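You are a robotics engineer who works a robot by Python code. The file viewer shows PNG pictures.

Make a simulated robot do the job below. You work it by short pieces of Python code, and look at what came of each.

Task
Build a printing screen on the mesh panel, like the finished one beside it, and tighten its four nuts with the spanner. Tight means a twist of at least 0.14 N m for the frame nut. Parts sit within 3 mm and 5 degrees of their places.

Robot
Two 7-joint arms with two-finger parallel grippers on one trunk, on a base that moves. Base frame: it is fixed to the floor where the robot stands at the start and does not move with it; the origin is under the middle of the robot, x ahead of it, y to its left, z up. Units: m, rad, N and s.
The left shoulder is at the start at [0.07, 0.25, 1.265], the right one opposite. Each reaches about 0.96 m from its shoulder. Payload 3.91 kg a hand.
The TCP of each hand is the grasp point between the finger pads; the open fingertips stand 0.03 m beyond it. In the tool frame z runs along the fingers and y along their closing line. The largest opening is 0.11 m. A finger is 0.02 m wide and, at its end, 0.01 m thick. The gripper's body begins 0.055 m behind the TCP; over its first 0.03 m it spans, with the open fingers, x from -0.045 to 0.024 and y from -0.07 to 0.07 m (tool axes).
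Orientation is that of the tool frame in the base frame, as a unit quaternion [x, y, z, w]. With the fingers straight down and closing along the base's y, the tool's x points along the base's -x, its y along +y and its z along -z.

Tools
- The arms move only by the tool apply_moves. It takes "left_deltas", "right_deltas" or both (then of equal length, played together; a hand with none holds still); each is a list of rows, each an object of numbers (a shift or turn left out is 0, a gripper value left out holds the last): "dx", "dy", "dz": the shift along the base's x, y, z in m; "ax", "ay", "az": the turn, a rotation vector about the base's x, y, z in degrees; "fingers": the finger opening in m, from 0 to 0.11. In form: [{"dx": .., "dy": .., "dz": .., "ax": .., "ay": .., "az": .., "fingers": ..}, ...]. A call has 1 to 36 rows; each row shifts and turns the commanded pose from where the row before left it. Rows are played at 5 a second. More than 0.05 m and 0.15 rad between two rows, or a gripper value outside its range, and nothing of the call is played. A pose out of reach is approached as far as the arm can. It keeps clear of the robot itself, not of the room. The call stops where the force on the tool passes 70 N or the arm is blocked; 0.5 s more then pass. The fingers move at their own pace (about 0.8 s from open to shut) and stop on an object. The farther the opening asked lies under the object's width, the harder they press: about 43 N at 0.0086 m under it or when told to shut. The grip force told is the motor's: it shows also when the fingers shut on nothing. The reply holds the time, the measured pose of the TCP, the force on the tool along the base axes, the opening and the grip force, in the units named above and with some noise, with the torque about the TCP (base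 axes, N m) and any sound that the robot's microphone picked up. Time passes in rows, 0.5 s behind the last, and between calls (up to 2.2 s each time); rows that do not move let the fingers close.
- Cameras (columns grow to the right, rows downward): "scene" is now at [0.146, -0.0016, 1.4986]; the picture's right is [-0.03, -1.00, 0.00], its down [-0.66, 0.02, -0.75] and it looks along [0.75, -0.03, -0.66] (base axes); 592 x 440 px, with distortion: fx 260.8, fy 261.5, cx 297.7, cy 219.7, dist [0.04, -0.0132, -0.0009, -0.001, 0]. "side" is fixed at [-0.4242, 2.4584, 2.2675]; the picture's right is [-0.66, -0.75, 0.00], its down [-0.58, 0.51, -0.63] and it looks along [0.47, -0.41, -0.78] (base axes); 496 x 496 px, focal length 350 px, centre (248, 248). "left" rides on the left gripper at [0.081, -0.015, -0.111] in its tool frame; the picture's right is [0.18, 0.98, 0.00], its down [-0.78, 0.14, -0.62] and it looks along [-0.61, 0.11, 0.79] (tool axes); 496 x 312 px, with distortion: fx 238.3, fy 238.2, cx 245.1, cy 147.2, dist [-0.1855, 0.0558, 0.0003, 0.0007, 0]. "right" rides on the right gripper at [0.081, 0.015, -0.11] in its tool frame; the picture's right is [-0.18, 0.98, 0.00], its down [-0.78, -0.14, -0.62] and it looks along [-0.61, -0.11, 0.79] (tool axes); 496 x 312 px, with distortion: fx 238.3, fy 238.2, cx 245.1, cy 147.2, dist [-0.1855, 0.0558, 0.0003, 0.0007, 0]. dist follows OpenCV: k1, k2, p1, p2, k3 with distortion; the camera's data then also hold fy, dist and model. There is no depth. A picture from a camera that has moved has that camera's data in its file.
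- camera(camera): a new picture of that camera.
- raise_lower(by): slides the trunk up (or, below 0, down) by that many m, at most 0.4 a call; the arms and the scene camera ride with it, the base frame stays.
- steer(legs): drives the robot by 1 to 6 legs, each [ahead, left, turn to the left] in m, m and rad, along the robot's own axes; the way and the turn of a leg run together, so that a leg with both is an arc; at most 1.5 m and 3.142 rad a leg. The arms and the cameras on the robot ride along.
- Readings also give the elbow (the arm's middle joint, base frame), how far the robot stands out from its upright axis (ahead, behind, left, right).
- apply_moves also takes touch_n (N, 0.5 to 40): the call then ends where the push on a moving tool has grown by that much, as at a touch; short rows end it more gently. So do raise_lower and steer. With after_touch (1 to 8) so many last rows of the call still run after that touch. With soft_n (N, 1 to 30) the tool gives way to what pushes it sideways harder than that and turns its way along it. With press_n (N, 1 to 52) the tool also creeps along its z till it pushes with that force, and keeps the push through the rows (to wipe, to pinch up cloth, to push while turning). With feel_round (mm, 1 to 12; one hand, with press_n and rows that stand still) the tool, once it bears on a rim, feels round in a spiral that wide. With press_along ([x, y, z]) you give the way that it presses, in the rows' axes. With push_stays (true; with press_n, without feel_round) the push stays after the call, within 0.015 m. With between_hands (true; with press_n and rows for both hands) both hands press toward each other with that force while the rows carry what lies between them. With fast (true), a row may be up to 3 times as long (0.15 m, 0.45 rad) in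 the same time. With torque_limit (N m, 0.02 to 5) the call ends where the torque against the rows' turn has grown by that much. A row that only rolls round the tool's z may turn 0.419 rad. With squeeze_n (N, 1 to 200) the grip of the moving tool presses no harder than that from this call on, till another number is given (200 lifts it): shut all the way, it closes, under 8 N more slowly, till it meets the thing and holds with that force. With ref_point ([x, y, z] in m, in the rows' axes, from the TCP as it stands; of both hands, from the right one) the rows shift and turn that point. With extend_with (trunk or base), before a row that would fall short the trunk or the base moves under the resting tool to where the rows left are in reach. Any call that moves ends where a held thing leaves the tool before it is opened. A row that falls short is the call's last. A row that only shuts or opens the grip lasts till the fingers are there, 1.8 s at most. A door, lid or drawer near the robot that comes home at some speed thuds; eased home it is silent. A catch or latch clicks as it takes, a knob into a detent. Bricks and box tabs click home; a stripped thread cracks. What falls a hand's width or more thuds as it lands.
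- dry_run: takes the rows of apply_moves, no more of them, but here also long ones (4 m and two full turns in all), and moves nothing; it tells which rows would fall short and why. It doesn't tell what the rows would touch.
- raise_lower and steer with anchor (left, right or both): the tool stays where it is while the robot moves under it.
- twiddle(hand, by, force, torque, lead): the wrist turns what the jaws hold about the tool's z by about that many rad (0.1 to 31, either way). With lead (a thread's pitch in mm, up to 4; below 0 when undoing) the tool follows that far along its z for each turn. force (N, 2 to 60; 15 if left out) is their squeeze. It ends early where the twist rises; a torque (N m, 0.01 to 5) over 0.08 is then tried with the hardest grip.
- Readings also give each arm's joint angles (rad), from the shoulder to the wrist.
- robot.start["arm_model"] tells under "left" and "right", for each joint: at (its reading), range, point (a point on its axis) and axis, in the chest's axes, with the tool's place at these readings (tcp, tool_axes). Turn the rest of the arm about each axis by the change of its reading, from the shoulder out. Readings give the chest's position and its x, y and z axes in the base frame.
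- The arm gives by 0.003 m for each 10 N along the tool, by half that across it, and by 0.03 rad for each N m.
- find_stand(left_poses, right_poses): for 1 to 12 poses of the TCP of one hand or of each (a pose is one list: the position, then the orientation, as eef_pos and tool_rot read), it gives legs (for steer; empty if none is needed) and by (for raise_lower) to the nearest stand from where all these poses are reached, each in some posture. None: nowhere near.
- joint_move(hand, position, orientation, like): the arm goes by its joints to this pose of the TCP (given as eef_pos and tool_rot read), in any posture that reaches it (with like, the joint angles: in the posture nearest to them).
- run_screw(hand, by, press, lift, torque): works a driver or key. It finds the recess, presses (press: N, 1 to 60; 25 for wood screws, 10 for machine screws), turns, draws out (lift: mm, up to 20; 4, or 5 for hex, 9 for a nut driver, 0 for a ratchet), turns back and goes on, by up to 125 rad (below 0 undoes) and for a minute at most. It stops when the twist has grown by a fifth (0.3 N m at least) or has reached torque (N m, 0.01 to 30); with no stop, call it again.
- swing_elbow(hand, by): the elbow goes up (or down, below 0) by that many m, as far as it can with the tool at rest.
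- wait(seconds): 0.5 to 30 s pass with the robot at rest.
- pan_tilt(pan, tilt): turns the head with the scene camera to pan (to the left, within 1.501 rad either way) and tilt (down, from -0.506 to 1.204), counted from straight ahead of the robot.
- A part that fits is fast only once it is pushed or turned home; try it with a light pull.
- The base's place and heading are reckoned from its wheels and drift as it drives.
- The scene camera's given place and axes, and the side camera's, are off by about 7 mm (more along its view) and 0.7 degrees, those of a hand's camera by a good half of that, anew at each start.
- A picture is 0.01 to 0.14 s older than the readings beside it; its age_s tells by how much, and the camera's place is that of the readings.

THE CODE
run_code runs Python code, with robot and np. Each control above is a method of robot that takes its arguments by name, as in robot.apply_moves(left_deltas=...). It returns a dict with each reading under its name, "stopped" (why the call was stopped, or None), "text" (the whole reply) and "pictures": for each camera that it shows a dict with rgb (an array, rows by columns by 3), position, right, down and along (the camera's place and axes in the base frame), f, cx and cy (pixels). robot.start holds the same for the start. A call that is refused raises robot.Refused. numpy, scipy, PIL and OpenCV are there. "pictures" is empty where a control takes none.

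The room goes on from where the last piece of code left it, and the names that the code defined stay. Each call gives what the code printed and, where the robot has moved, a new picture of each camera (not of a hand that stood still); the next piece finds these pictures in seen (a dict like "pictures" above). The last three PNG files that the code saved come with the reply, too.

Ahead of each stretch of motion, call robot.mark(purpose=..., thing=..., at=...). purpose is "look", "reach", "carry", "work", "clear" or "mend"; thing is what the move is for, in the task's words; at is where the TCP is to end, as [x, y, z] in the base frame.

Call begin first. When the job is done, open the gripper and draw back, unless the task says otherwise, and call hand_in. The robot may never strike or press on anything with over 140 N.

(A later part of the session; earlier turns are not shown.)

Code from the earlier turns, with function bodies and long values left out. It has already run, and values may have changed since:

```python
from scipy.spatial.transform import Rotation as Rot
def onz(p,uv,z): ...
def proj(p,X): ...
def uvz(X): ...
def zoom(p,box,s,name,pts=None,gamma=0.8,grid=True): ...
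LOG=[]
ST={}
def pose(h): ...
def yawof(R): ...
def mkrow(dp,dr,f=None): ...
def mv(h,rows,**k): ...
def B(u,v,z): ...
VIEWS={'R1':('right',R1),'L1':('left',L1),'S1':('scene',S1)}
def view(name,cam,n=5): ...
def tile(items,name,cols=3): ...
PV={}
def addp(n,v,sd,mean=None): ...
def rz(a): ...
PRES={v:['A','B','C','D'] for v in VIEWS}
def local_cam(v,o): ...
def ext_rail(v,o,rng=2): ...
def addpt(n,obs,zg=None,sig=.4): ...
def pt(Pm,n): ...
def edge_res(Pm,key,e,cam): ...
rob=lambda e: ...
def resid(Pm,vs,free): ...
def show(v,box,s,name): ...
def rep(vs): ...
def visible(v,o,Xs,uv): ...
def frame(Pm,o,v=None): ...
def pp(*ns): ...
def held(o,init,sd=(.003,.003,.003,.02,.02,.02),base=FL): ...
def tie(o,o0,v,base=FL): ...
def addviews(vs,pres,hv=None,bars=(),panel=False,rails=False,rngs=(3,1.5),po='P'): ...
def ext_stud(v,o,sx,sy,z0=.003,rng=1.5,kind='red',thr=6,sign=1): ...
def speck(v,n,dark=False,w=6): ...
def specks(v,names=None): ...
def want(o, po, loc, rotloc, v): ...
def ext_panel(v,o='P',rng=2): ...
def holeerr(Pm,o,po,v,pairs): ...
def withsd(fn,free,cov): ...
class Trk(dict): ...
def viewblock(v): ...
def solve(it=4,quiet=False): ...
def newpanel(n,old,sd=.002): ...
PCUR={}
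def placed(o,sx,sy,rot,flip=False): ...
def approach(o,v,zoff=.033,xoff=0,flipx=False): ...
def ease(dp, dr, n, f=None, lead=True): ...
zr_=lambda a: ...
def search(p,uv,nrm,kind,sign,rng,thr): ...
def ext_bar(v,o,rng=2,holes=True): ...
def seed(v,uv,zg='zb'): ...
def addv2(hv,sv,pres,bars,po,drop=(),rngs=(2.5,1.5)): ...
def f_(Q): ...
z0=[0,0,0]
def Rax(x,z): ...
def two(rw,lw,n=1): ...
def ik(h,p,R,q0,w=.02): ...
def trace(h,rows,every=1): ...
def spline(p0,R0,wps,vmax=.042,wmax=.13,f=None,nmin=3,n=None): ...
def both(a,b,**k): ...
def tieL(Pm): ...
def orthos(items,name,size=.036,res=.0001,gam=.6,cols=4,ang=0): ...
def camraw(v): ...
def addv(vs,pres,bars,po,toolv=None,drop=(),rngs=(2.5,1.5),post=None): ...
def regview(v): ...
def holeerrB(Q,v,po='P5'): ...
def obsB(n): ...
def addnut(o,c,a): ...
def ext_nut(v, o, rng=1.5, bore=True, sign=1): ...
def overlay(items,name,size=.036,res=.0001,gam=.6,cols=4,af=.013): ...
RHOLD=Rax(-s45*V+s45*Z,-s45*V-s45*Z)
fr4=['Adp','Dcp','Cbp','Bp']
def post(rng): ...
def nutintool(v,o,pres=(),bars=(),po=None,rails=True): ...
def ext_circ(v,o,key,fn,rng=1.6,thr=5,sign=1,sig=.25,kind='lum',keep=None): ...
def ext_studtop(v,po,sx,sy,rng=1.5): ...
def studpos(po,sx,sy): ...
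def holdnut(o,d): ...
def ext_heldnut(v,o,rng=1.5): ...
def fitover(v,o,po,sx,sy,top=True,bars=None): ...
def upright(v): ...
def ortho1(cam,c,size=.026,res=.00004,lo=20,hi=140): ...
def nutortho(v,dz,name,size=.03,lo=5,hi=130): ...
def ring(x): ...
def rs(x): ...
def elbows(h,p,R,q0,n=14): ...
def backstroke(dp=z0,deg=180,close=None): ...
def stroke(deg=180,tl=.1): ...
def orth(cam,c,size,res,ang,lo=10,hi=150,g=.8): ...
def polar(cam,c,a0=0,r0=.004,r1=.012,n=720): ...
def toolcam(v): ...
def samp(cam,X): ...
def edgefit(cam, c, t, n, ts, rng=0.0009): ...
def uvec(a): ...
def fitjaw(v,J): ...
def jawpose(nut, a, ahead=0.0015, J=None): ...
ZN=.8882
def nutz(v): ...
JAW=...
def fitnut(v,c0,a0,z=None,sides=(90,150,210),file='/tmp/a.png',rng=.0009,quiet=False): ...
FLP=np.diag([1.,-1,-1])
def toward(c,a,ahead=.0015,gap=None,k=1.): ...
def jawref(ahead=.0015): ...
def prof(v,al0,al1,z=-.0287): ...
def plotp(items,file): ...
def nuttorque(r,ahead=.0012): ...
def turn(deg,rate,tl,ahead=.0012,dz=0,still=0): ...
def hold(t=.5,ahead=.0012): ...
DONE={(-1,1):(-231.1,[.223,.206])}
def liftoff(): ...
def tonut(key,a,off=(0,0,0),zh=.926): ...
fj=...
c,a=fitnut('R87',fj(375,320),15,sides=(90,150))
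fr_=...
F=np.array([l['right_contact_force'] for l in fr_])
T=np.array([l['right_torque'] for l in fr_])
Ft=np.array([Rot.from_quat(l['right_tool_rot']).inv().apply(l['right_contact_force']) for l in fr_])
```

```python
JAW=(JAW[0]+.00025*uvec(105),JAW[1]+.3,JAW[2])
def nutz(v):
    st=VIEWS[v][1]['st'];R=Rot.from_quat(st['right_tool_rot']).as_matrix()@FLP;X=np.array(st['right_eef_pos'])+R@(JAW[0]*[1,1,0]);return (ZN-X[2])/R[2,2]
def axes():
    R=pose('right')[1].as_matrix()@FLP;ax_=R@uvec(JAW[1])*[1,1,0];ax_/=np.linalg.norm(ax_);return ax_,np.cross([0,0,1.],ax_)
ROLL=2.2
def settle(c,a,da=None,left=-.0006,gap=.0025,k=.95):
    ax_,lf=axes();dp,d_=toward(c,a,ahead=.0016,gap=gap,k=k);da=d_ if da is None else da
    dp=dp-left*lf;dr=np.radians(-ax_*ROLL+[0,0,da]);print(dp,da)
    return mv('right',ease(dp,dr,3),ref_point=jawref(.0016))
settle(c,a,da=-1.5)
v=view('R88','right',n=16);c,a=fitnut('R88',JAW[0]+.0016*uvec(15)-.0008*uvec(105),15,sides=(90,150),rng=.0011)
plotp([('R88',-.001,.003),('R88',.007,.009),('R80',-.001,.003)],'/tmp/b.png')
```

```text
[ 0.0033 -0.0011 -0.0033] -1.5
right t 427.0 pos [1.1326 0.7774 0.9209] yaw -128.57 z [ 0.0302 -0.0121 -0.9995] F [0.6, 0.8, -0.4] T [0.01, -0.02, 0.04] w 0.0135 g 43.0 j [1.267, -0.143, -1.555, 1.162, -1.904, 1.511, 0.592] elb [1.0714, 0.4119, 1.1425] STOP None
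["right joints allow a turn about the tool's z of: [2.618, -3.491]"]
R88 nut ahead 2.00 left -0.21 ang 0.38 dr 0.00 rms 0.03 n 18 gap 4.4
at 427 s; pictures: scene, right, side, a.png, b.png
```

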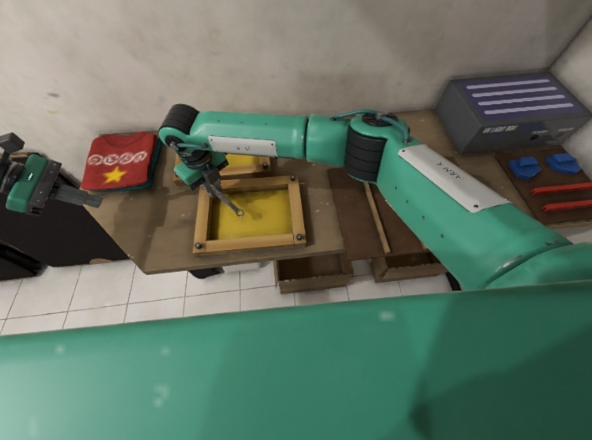

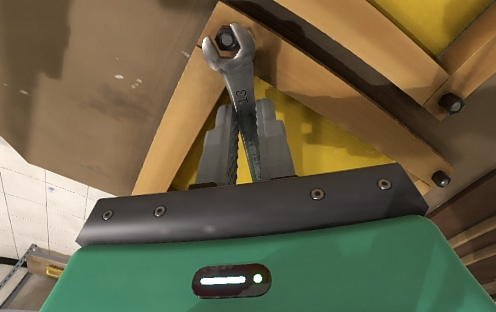

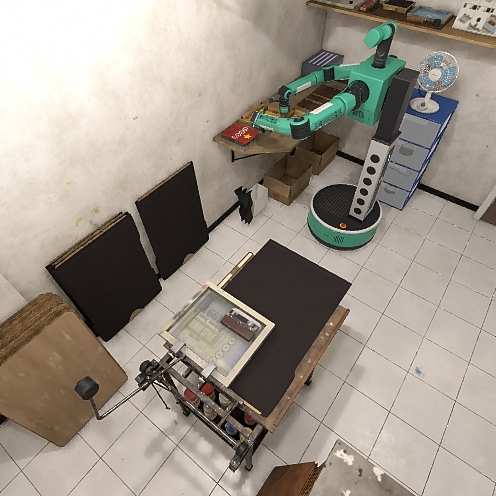

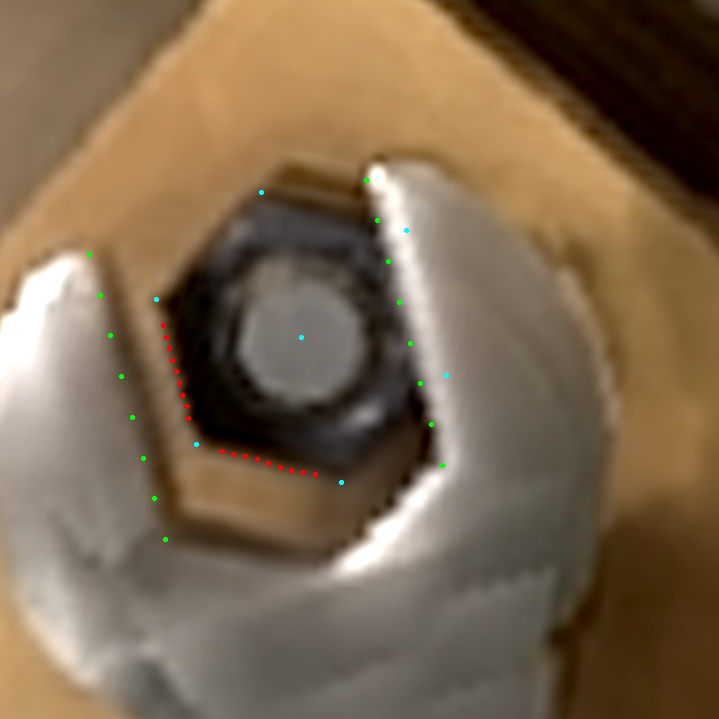

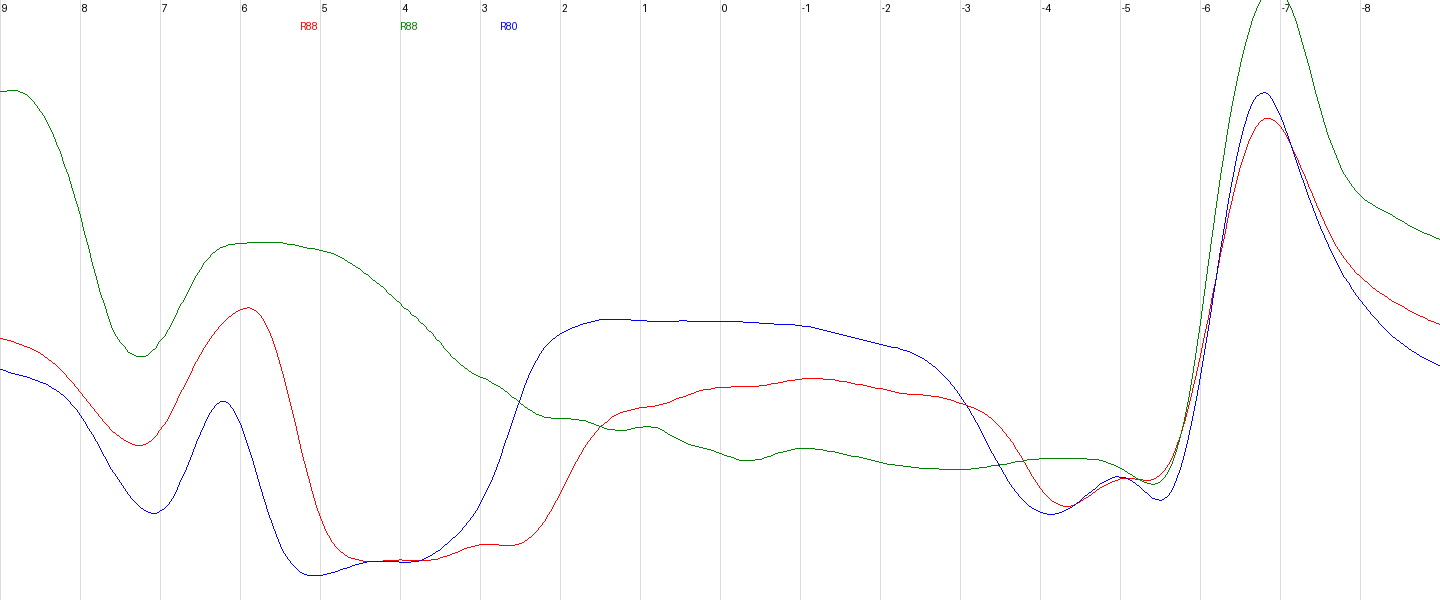

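```python
ax_,lf=axes()
r=mv('right',[mkrow(lf*.0002+[0,0,-.0025],z0)]+[mkrow(z0,z0)]*2,press_n=2.5,push_stays=True)
v=view('R89','right',n=16);c,a=fitnut('R89',JAW[0]+.0018*uvec(15)-.0004*uvec(105),15,sides=(90,150),rng=.0009)
plotp([('R89',-.001,.003),('R89',.007,.009),('R80',-.001,.003)],'/tmp/b.png')
```

```text
right t 427.9 pos [1.1319 0.7785 0.9165] yaw -128.68 z [ 0.033  -0.0086 -0.9994] F [-0.9, 0.3, 0.6] T [0.1, -0.09, -0.06] w 0.0135 g 43.0 j [1.262, -0.145, -1.56, 1.157, -1.909, 1.503, 0.592] elb [1.0692, 0.4134, 1.1407] STOP None
["right joints allow a turn about the tool's z of: [2.618, -3.491]"]
R89 nut ahead 1.20 left -0.71 ang -0.99 dr -0.00 rms 0.11 n 18 gap 0.2
at 428 s; pictures: scene, right, side, a.png, b.png
```

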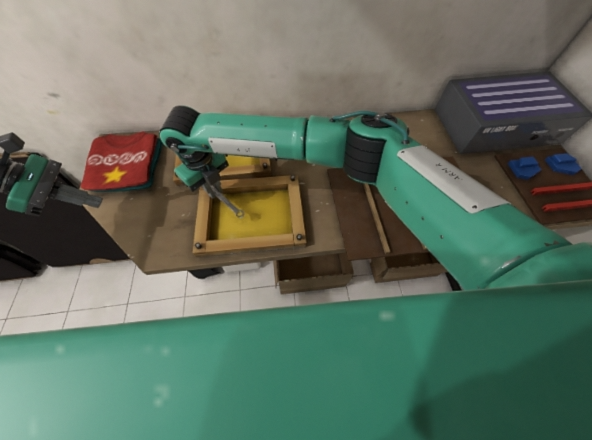

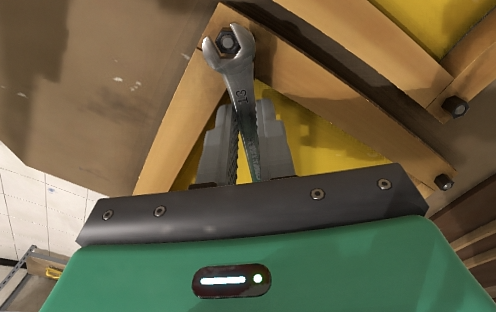

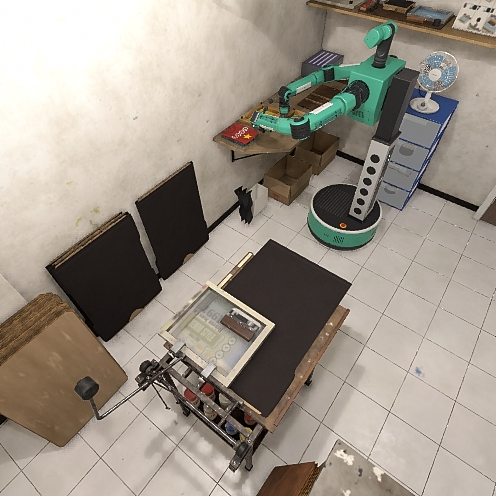

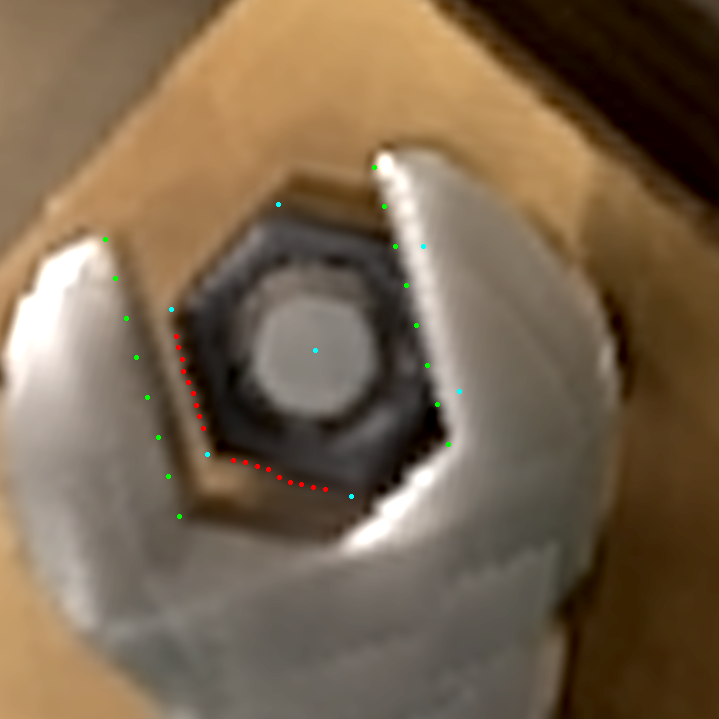

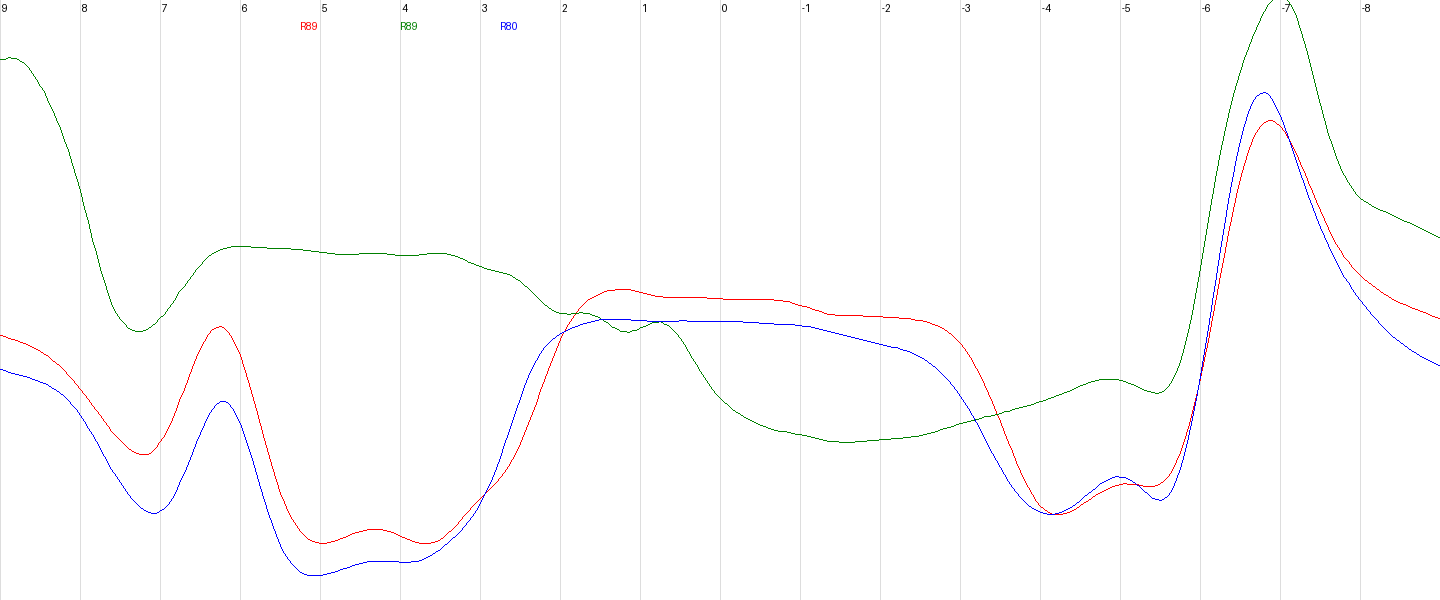

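```python
def slidein(d=.0012,still=1):
    ax_,lf=axes();n=max(2,int(round(d/.0003)))
    rows=[mkrow(-lf*d/n,z0)]*n+[mkrow(z0,ax_*ROLL/2)]*2+[mkrow(z0,z0)]*still
    return mv('right',rows,press_n=2.5,push_stays=True,ref_point=jawref(.0012))
slidein(.0012)
v=view('R90','right',n=16);c,a=fitnut('R90',JAW[0]+.0012*uvec(15),15,sides=(90,150),rng=.0007)
```

```text
right t 429.5 pos [1.1346 0.7782 0.9157] yaw -128.56 z [ 0.  0. -1.] F [-0.3, 0.4, -1.6] T [-0.01, 0.04, 0.02] w 0.0135 g 42.8 j [1.255, -0.141, -1.545, 1.14, -1.887, 1.501, 0.565] elb [1.0733, 0.4087, 1.1405] STOP None
["right joints allow a turn about the tool's z of: [2.618, -3.491]"]
R90 nut ahead 1.80 left 1.21 ang 1.17 dr 0.00 rms 0.10 n 18 gap -1.2
at 430 s; pictures: scene, side, a.png
```

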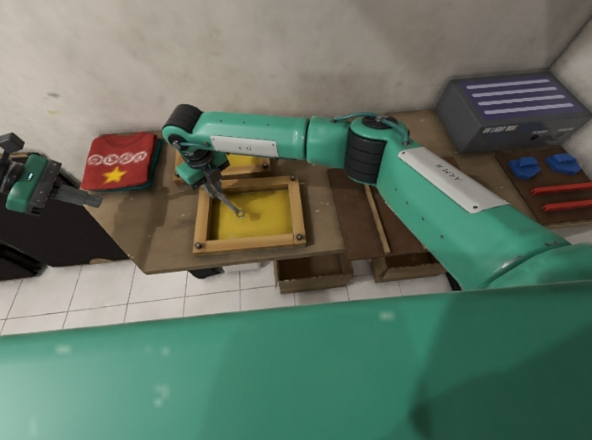

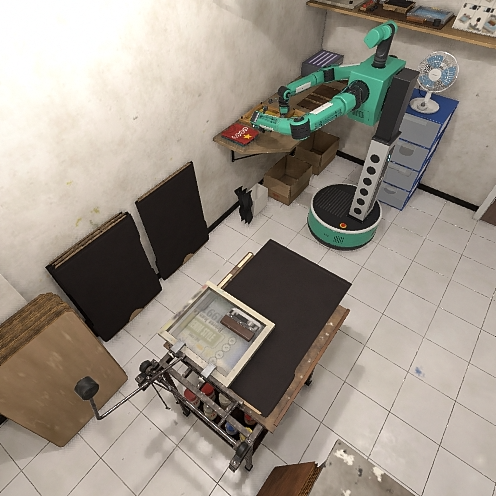

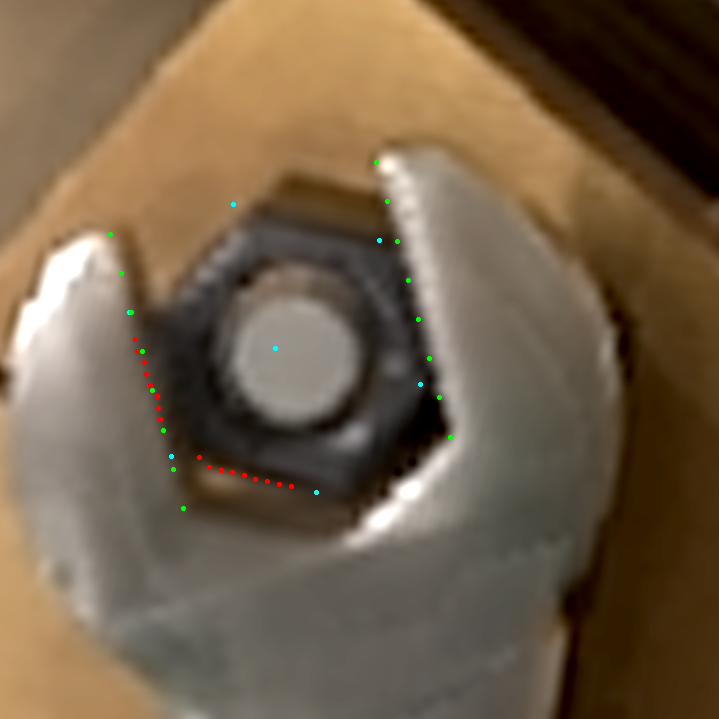

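```python
r=mv('right',[mkrow([0,0,-.001],z0)]*2,press_n=2,push_stays=True)
v=view('R91','right',n=16);c,a=fitnut('R91',JAW[0]+.0012*uvec(15),15,sides=(90,150),rng=.0007)
```

```text
right t 430.4 pos [1.1339 0.778  0.9103] yaw -128.56 z [ 0.  0. -1.] F [0.1, -0.2, -1.2] T [0.0, 0.04, 0.02] w 0.0135 g 43.0 j [1.251, -0.141, -1.55, 1.136, -1.89, 1.494, 0.564] elb [1.0688, 0.4116, 1.1384] STOP None
["right joints allow a turn about the tool's z of: [2.618, -3.491]"]
R91 nut ahead 0.09 left 0.16 ang 2.59 dr 0.00 rms 0.04 n 17 gap -6.6
at 430 s; pictures: scene, right, side, a.png
```

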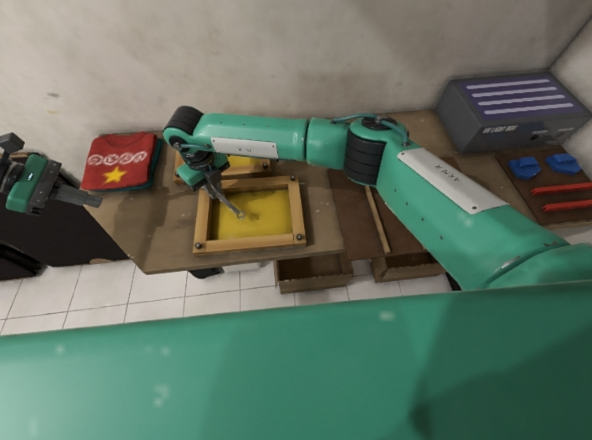

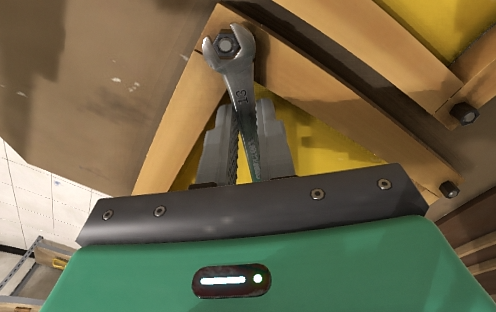

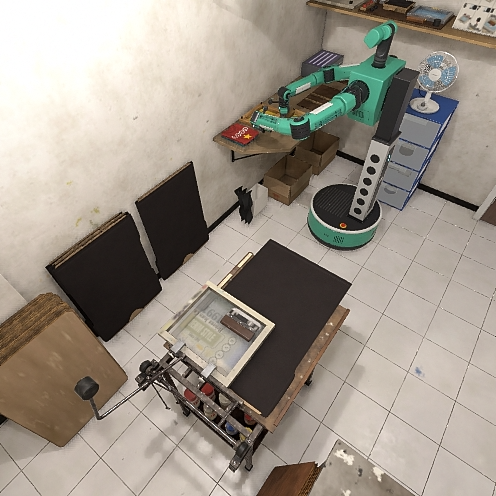

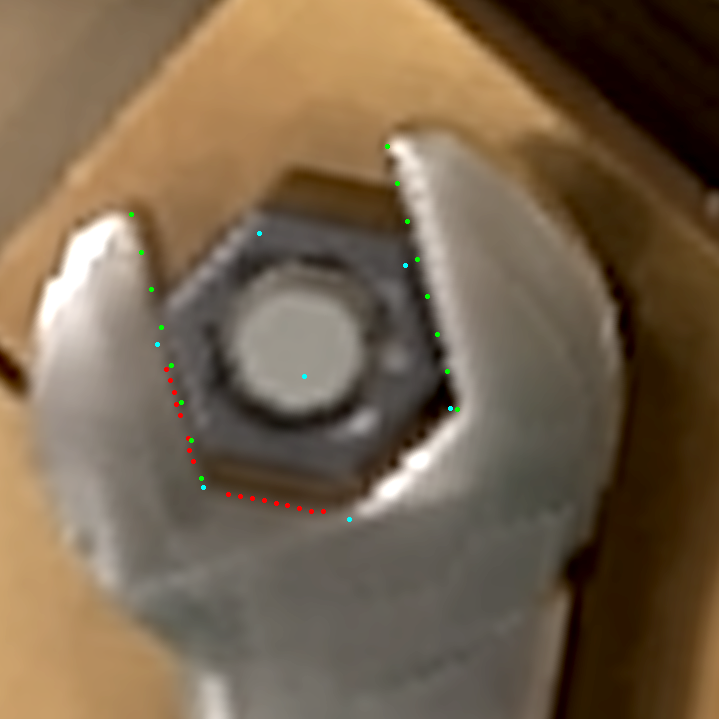

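```python
robot.mark(purpose='work',thing='frame nut',at=[float(x) for x in pose('right')[0]+[-.02,.05,0]])
r=turn(55,3.5,.35,ahead=.0015,still=3)
v=view('R92','right',n=10);s=view('S92','scene',n=4)
f=tile([(VIEWS[n][1],(170,160,330,280),4) for n in('S87','S92')],'/tmp/a.png',cols=2)
```

```text
right t 434.4 pos [1.1129 0.8187 0.9097] yaw -183.78 z [ 0.004  -0.0001 -1.    ] F [-0.4, -0.2, -2.7] T [0.07, 0.09, 0.02] w 0.0135 g 43.0 j [1.203, -0.251, -1.489, 1.037, -1.972, 1.531, 1.522] elb [1.0493, 0.4515, 1.1224] STOP None
["right joints allow a turn about the tool's z of: [1.571, -4.538]"]
  yaw -183.78 nut twist 0.030 (with mean force 0.027) [-0.4 -0.2 -2.7] [ 0.81 -0.15 -2.09] [0.07 0.09 0.02]
at 434 s; pictures: scene, right, side, t.png, a.png
```

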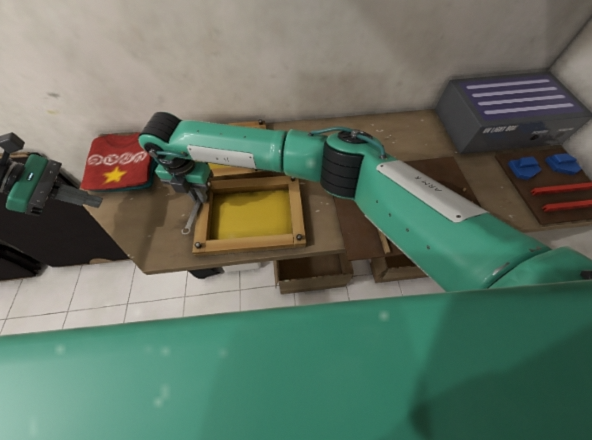

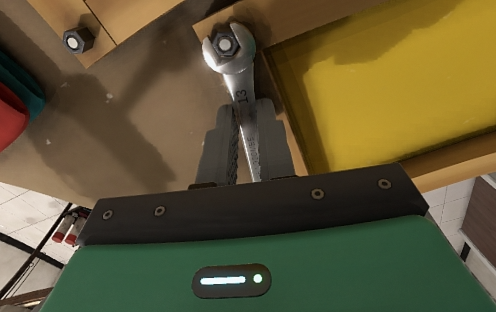

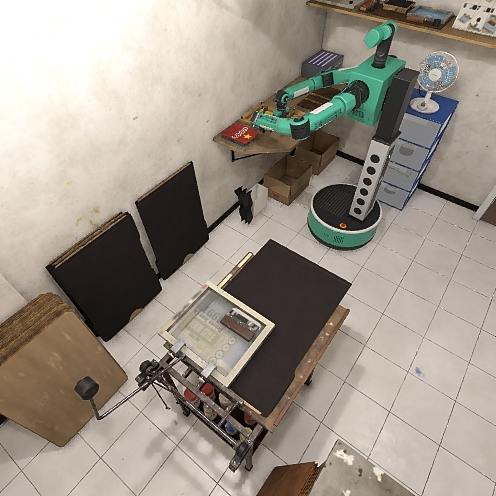

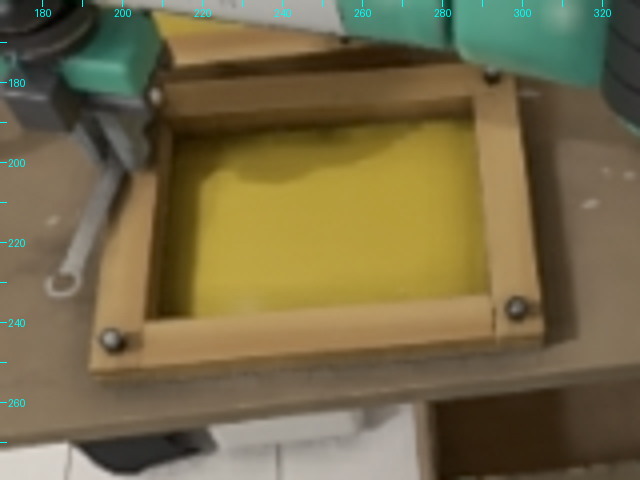

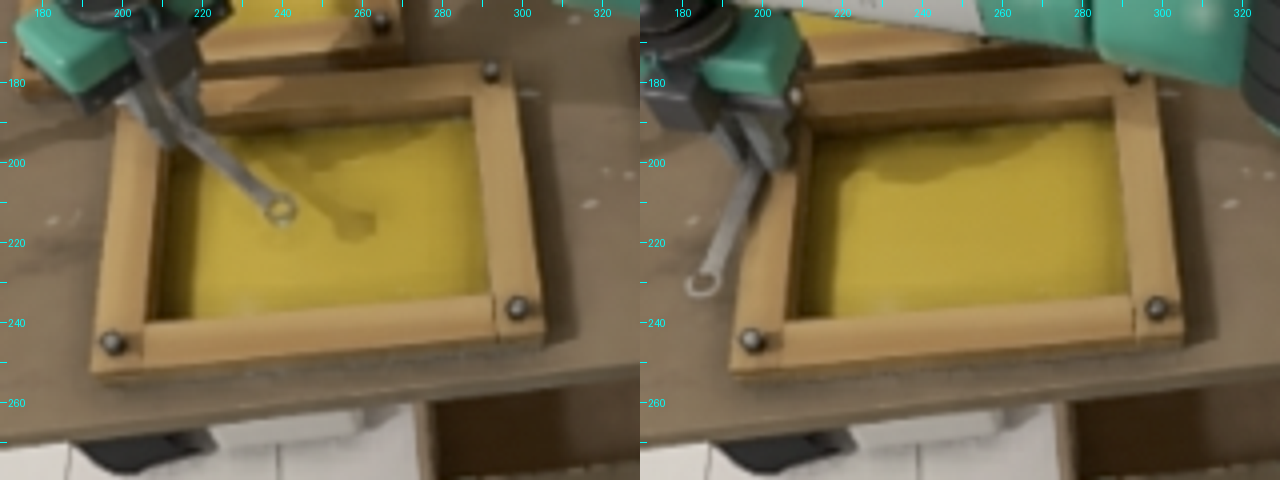

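```python
c,a=fitnut('R92',JAW[0]+.0012*uvec(15),15,sides=(90,150),rng=.0007)
```

```text
R92 nut ahead 1.53 left -0.50 ang 4.81 dr 0.00 rms 0.04 n 16 gap -7.0
at 434 s; pictures: a.png
```

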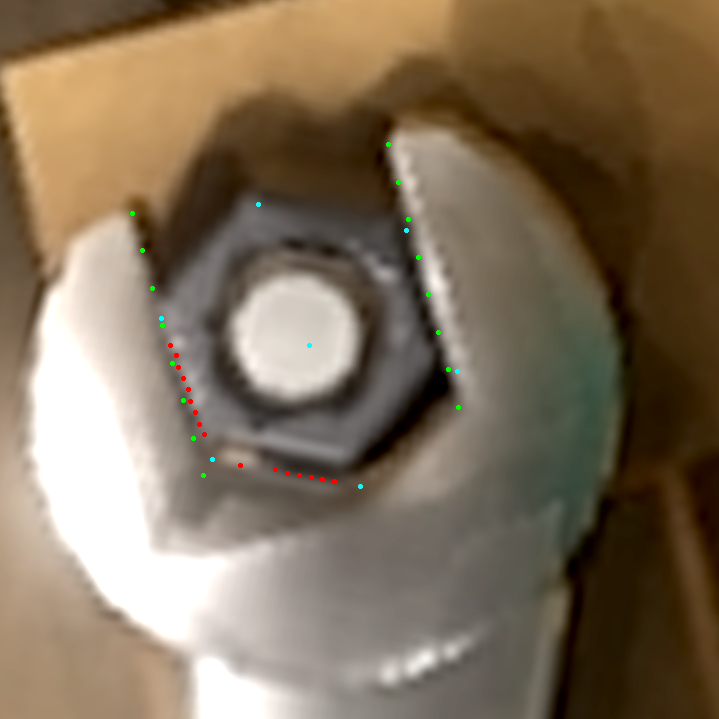

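```python
r=turn(25,2.5,.38,ahead=.0022,dz=-.0003,still=3)
v=view('R93','right',n=10);s=view('S93','scene',n=4)
c,a=fitnut('R93',JAW[0]+.002*uvec(15),15,sides=(90,150),rng=.0007)
```

```text
right t 437.9 pos [1.1186 0.8402 0.9092] yaw -208.60 z [ 0.0048 -0.0054 -1.    ] F [0.8, -1.9, 0.1] T [-0.04, -0.04, 0.04] w 0.0135 g 42.5 j [1.194, -0.33, -1.456, 0.906, -2.005, 1.532, 1.899] elb [1.0287, 0.4794, 1.1249] STOP None
["right joints allow a turn about the tool's z of: [1.047, -4.887]"]
  yaw -208.60 nut twist 0.110 (with mean force 0.141) [ 0.8 -1.9  0.1] [-0.35 -2.05  0.74] [-0.04 -0.04  0.04]
R93 nut ahead 2.26 left 0.03 ang -1.87 dr 0.00 rms 0.13 n 18 gap -7.4
at 438 s; pictures: scene, right, side, a.png
```

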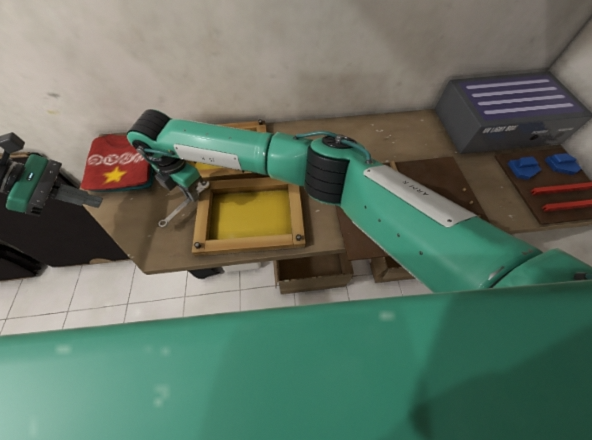

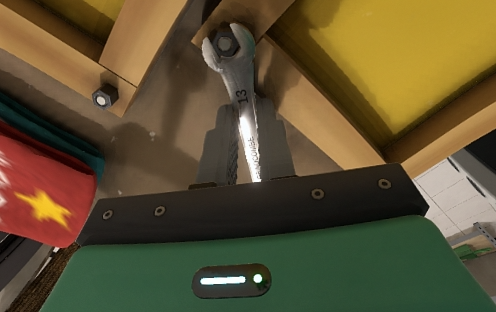

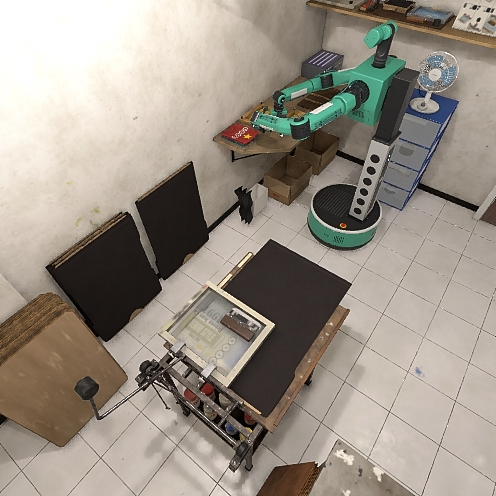

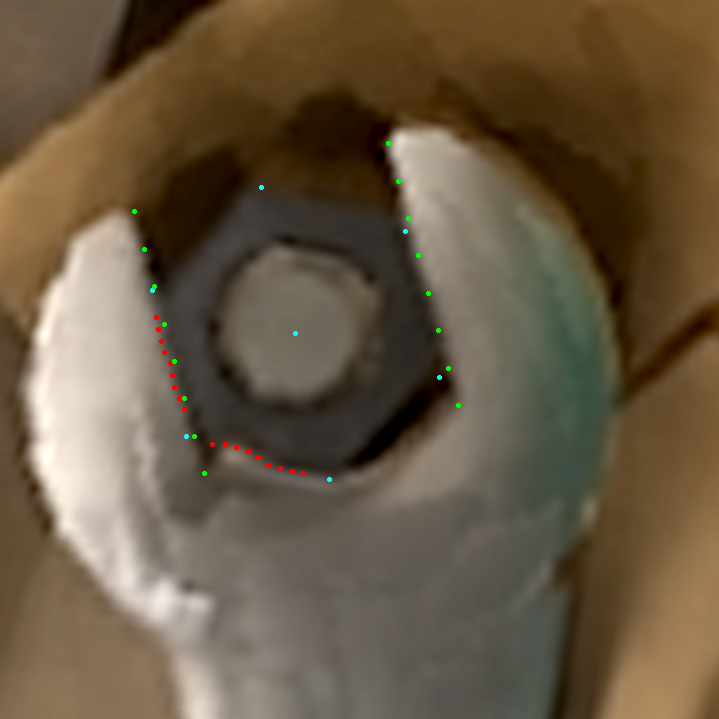

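```python
r=turn(22,2.5,.4,ahead=.0024,still=3)
v=view('R94','right',n=10);s=view('S94','scene',n=4)
f=tile([(VIEWS[n][1],(170,160,330,280),4) for n in('S87','S94')],'/tmp/b.png',cols=2)
```

```text
right t 442.0 pos [1.1294 0.855  0.911 ] yaw -230.41 z [-0.0009 -0.0018 -1.    ] F [1.0, 0.5, -1.9] T [-0.11, 0.05, 0.3] w 0.0135 g 43.5 j [1.25, -0.386, -1.517, 0.782, -1.908, 1.48, 2.229] elb [1.0285, 0.498, 1.1434] STOP None
["right joints allow a turn about the tool's z of: [0.698, -5.236]"]
  yaw -230.41 nut twist 0.246 (with mean force 0.266) [ 1.   0.5 -1.9] [ 1.06 -0.14 -1.68] [-0.11  0.05  0.3 ]
at 442 s; pictures: scene, right, side, t.png, b.png
```

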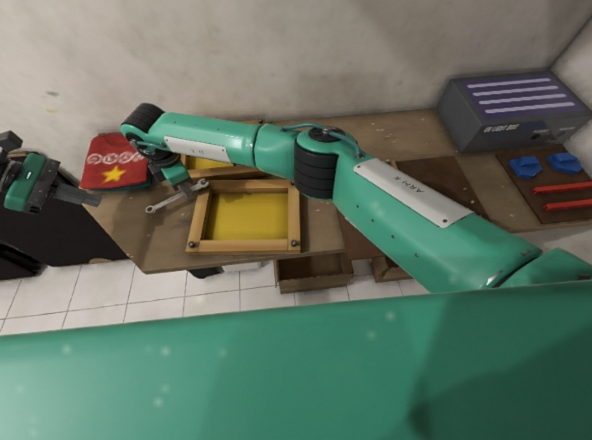

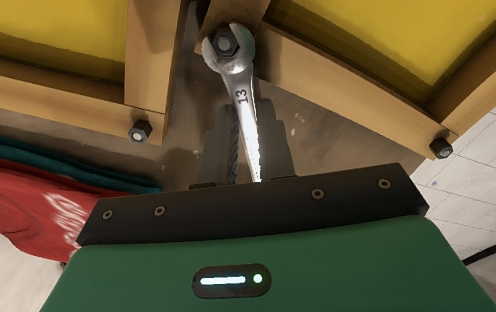

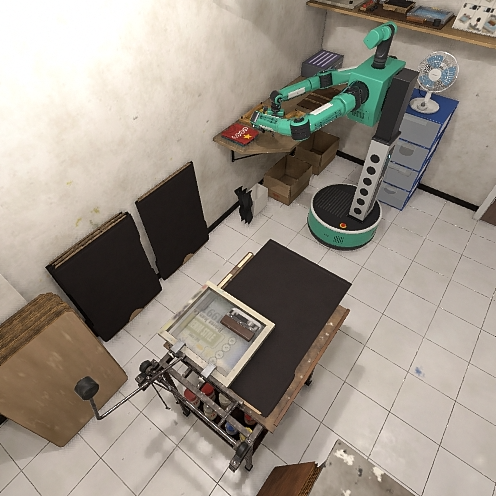

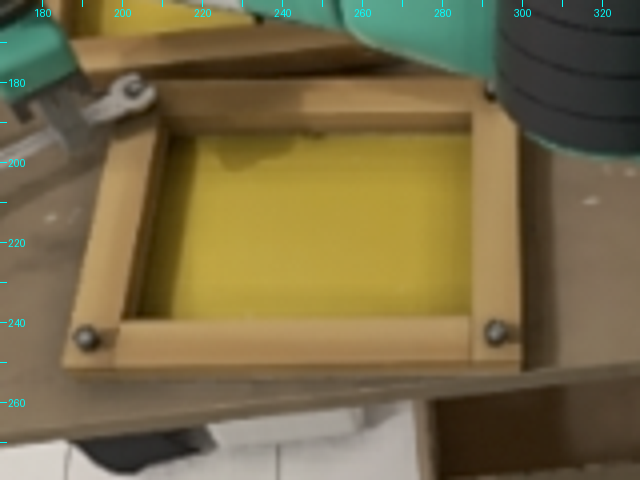

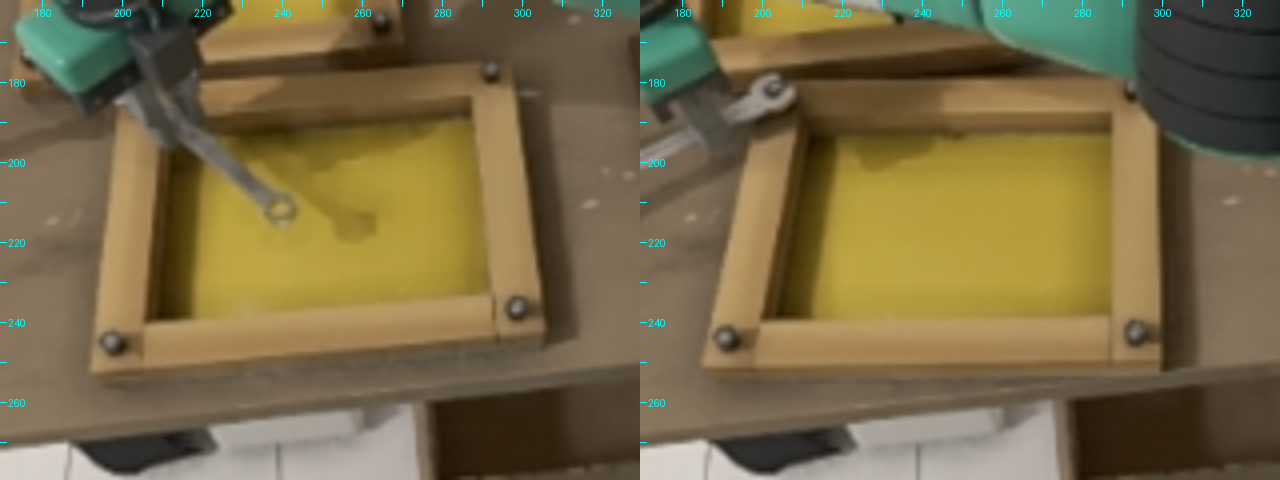

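```python
DONE[(1,-1)]=(-230.4,[.246,.266])
cam=camraw('R94')
nl=onz(cam,(444.5,152.5),ZN);fl=pose('right')[0]+np.array(jawref(.0024));print(nl,fl,np.linalg.norm((nl-fl)[:2]))
ang=np.degrees(np.arctan2(*(nl-fl)[[1,0]]))%360-90;print(ang)
ctr=fl[:2]-(rz(np.radians(ang))@np.array([PV['L']/2,-PV['W']/2,0]))[:2]
addp('Qax',ctr[0],.003) if False else None
addp('P10x',ctr[0],.003);addp('P10y',ctr[1],.003);addp('P10a',np.radians(ang),.02)
PCUR['R94']='P10';PRES['R94']=list(fr4);regview('R94')
for rng in (3,1.5):
    for b_ in fr4: ext_bar('R94',b_,rng)
    specks('R94');solve(quiet=True)
rep(['R94']);pp('Px','Py','Pa','P9x','P9y','P9a','P10x','P10y','P10a')
show('R94',(200,0,496,200),4,'/tmp/a.png')
for k in((1,1),(1,-1),(-1,1),(-1,-1)): print(k,uvz(studpos('P10',*k)),uvz(studpos('P',*k)))
orthos([('R94',np.r_[studpos('P10',1,1)[:2],ZN])],'/tmp/b.png',cols=1)
```

```text
[0.9731 0.8    0.8882] [1.164  0.8181 0.8848] 0.1917012772633605
95.415538866583
R94 [ 0.53 -0.46 -0.67] [ 0.01 -0.    0.  ] Adp.side1:8:0.02/0.09 Adp.top-1:14:-0.16/0.07 Dcp.side1:50:0.03/0.27 Dcp.end-1:7:0.14/0.78 Bp.side1:3:0.05/0.10 Bp.end-1:7:0.24/0.72
{'Px': (1085.44, 0.15), 'Py': (685.25, 0.15), 'Pa': (101.625, 0.041), 'P9x': (1089.43, 0.35), 'P9y': (678.67, 0.22), 'P9a': (100.776, 0.09), 'P10x': (1082.44, 0.39), 'P10y': (684.35, 0.25), 'P10a': (95.821, 0.131)}
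(1, 1) [1.1099 0.5982 0.8875] [1.1    0.5894 0.8875]
(1, -1) [1.2989 0.5811 0.8875] [1.2898 0.5915 0.8875]
(-1, 1) [1.0873 0.3494 0.8875] [1.1027 0.3396 0.8875]
(-1, -1) [1.2764 0.3323 0.8875] [1.2925 0.3417 0.8875]
at 442 s; pictures: a.png, b.png
```

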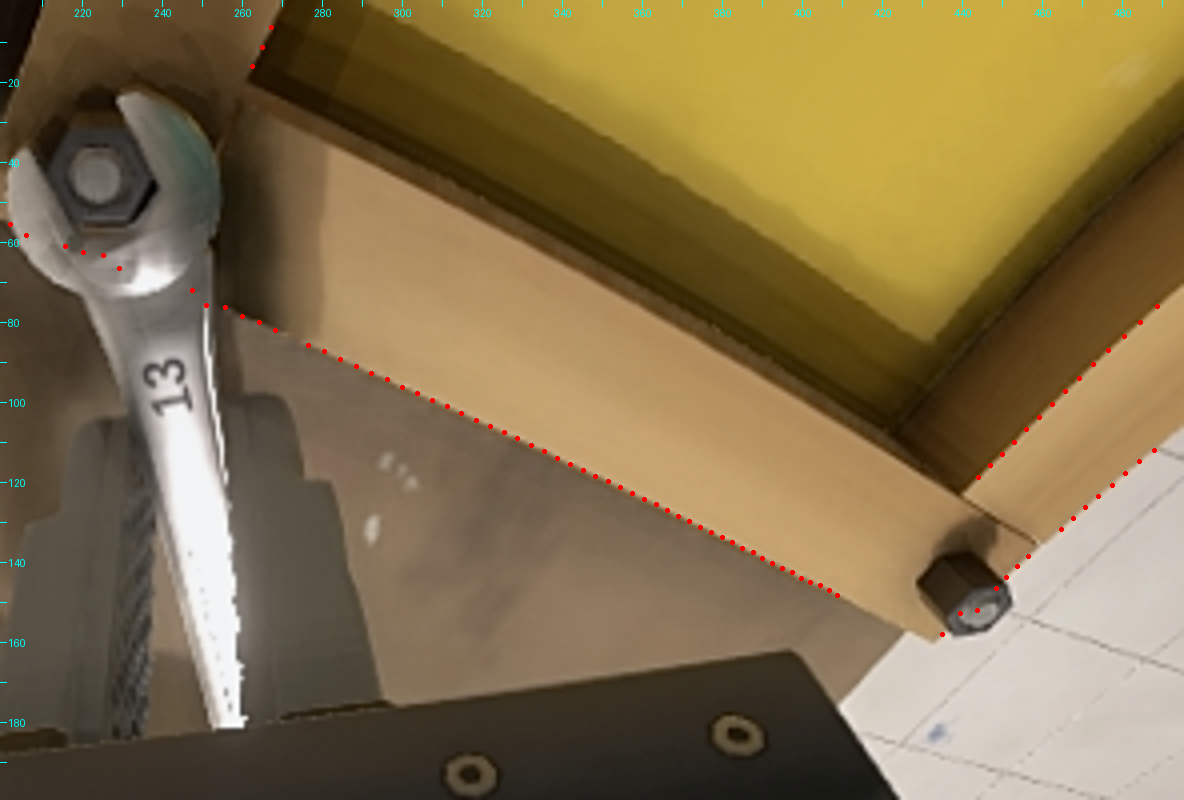

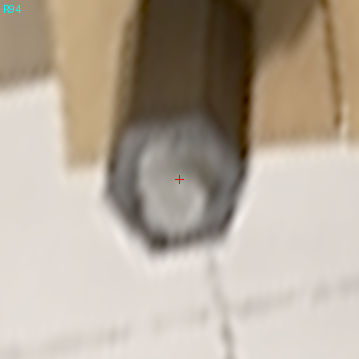

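```python
liftoff()
p,R=pose('right');nut=studpos('P10',1,1)+[0,.0003,0]
tg,yw=jawpose(nut,-139.2+180+60,ahead=.0018);tg[2]=.927
dy=yw-yawof(R);print(tg,yw,dy);rv=zr_(dy)
rowsR=spline(p,R,[(p+(tg-p)*[.12,.12,0]+[0,0,.018],rv*.1),(p+(tg-p)*[.88,.88,1]+[0,0,.016],rv*.9),(tg,rv)],f=None,vmax=.04,wmax=.14)
RH2=Rot.from_euler('z',-20,degrees=True)*RHOLD
Cp=B(1.255,.585,.8768);M=RH2.as_matrix();LT=Cp-(.03*M[:,2]-.01*M[:,0]);print(uvz(LT))
pl,Rl=pose('left');rvl=(RH2*Rl.inv()).as_rotvec();n=len(rowsR)
rl=spline(pl,Rl,[(pl+(LT-pl)*[.7,.7,.45],rvl*.85),(LT+[0,0,.012],rvl)],n=11)
rowsL=[mkrow(z0,z0)]*(n-len(rl))+rl;print(n,len(rl));trace('left',rowsL[-11:],5);trace('right',rowsR,6)
print(robot.dry_run(right_deltas=rowsR,left_deltas=rowsL)['text'])
# the whole stroke with the left hand in place
pn=np.r_[nut[:2],.91];ex=[];q0=tg.copy();q0[2]=.91;ex.append(mkrow([0,0,-.017],z0))
for k in range(12):
    q1=pn+rz(np.radians(-10))@(q0-pn);ex.append(mkrow(q1-q0,[0,0,-10]));q0=q1
big=[mkrow(tg-p,[0,0,dy])];bigL=[mkrow(LT-pl,np.degrees(rvl))]
print(robot.dry_run(right_deltas=big+[mkrow(z0,z0)]+ex,left_deltas=[mkrow(z0,z0)]+bigL+[mkrow(z0,z0)]*len(ex))['text'])
```

```text
right t 443.5 pos [1.1266 0.8519 0.9225] yaw -226.92 z [ 0.0065 -0.005  -1.    ] F [-0.5, -0.5, -1.1] T [0.02, 0.04, 0.02] w 0.0135 g 43.1 j [1.269, -0.372, -1.515, 0.827, -1.899, 1.499, 2.196] elb [1.031, 0.4923, 1.15] STOP None
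["right joints allow a turn about the tool's z of: [0.873, -5.061]"]
  yaw -226.92 nut twist 0.055 (with mean force 0.055) [-0.5 -0.5 -1.1] [-0.5 -0.5 -1.1] [0.02 0.04 0.02]
[0.9747 0.7494 0.927 ] -94.19192986199306 132.73175565146462
[1.2598 0.5983 0.9051]
18 11
left 0 [ 1.21  1.37 -1.52  1.65  2.3  -1.16  1.55] err 0.000 elbow [0.87 1.01 1.23]
left 5 [ 1.22  1.12 -1.54  1.6   2.23 -1.19  1.55] err 0.000 elbow [0.95 0.98 1.2 ]
left 10 [ 1.19  0.9  -1.57  1.5   2.18 -1.14  1.56] err 0.000 elbow [1.02 0.92 1.17]
right 0 [ 1.26 -0.37 -1.53  0.83 -1.9   1.49  2.13] err 0.000 elbow [1.11 0.28 1.15]
right 6 [ 1.29 -0.23 -1.59  1.21 -1.85  1.51  1.55] err 0.000 elbow [1.13 0.23 1.16]
right 12 [ 1.32 -0.15 -1.66  1.44 -1.82  1.49  0.9 ] err 0.000 elbow [1.14 0.2  1.17]
right 17 [ 1.33 -0.11 -1.73  1.61 -1.82  1.44  0.43] err 0.000 elbow [1.14 0.18 1.17]
every row is in reach
every row is in reach
at 443 s; pictures: scene, right, side
```

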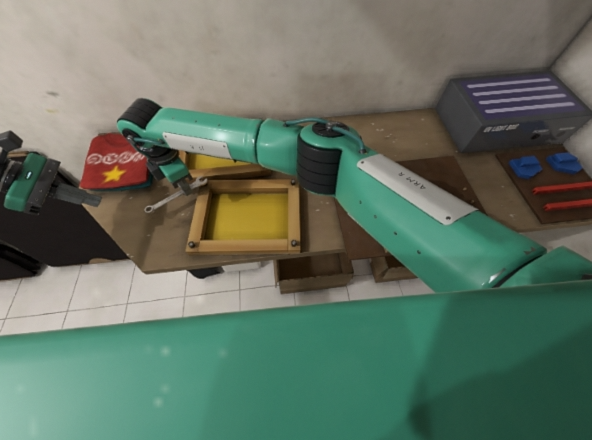

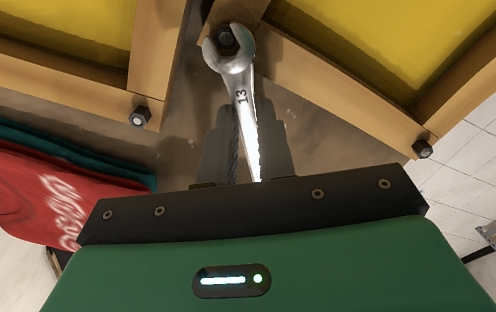

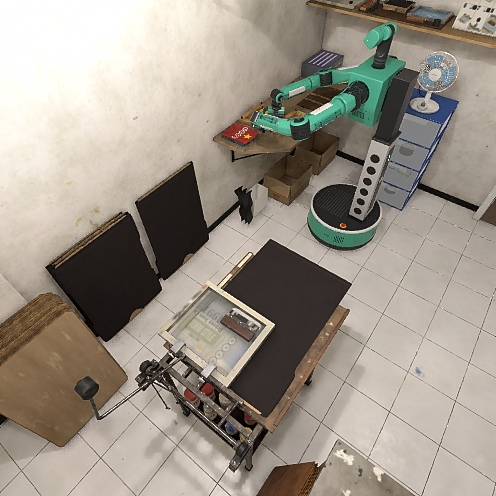

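```python
rowsL=[mkrow(z0,z0)]*(n-len(rl)+4)+rl;rowsR2=rowsR+[mkrow(z0,z0)]*4
robot.mark(purpose='carry',thing='spanner',at=[float(tg[0]),float(tg[1]),.910])
r=both(rowsR2,rowsL);nuttorque(r)
v=view('R95','right',n=16);s=view('S95','scene',n=6);l=view('L95','left',n=6)
a,fj=orth(toolcam('R95'),np.array([.049,0,nutz('R95')]),(.036,.036),.00005,0,10,200);a.save('/tmp/a.png')
zoom(l,(130,20,380,200),4,'/tmp/b.png',pts=proj(camraw('L95'),np.array([Cp])))
```

```text
right t 448.8 pos [0.9741 0.7511 0.9286] yaw -93.89 z [-0.0014  0.0015 -1.    ] F [-0.1, 0.9, -1.1] T [0.03, 0.02, -0.01] w 0.0135 g 43.2 j [1.34, -0.108, -1.733, 1.625, -1.81, 1.445, 0.438] elb [1.0841, 0.3988, 1.1694] STOP None
["left joints allow a turn about the tool's z of: [4.712, -1.745]", "right joints allow a turn about the tool's z of: [2.967, -3.316]"]
left t 448.8 pos [1.121  0.8299 0.9204] yaw 81.21 z [-0.1085 -0.6968 -0.709 ] F [0.0, 0.9, -0.2] T [-0.01, 0.0, -0.02] w 0.0 g 32.7 j [1.189, 0.913, -1.55, 1.536, 2.164, -1.14, 1.59] elb [0.8143, 1.1053, 1.1658] STOP None
["left joints allow a turn about the tool's z of: [4.712, -1.745]", "right joints allow a turn about the tool's z of: [2.967, -3.316]"]
  yaw -93.89 nut twist -0.015 (with mean force -0.015) [-0.1  0.9 -1.1] [-0.1  0.9 -1.1] [ 0.03  0.02 -0.01]
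at 449 s; pictures: scene, right, left, side, a.png, b.png
```

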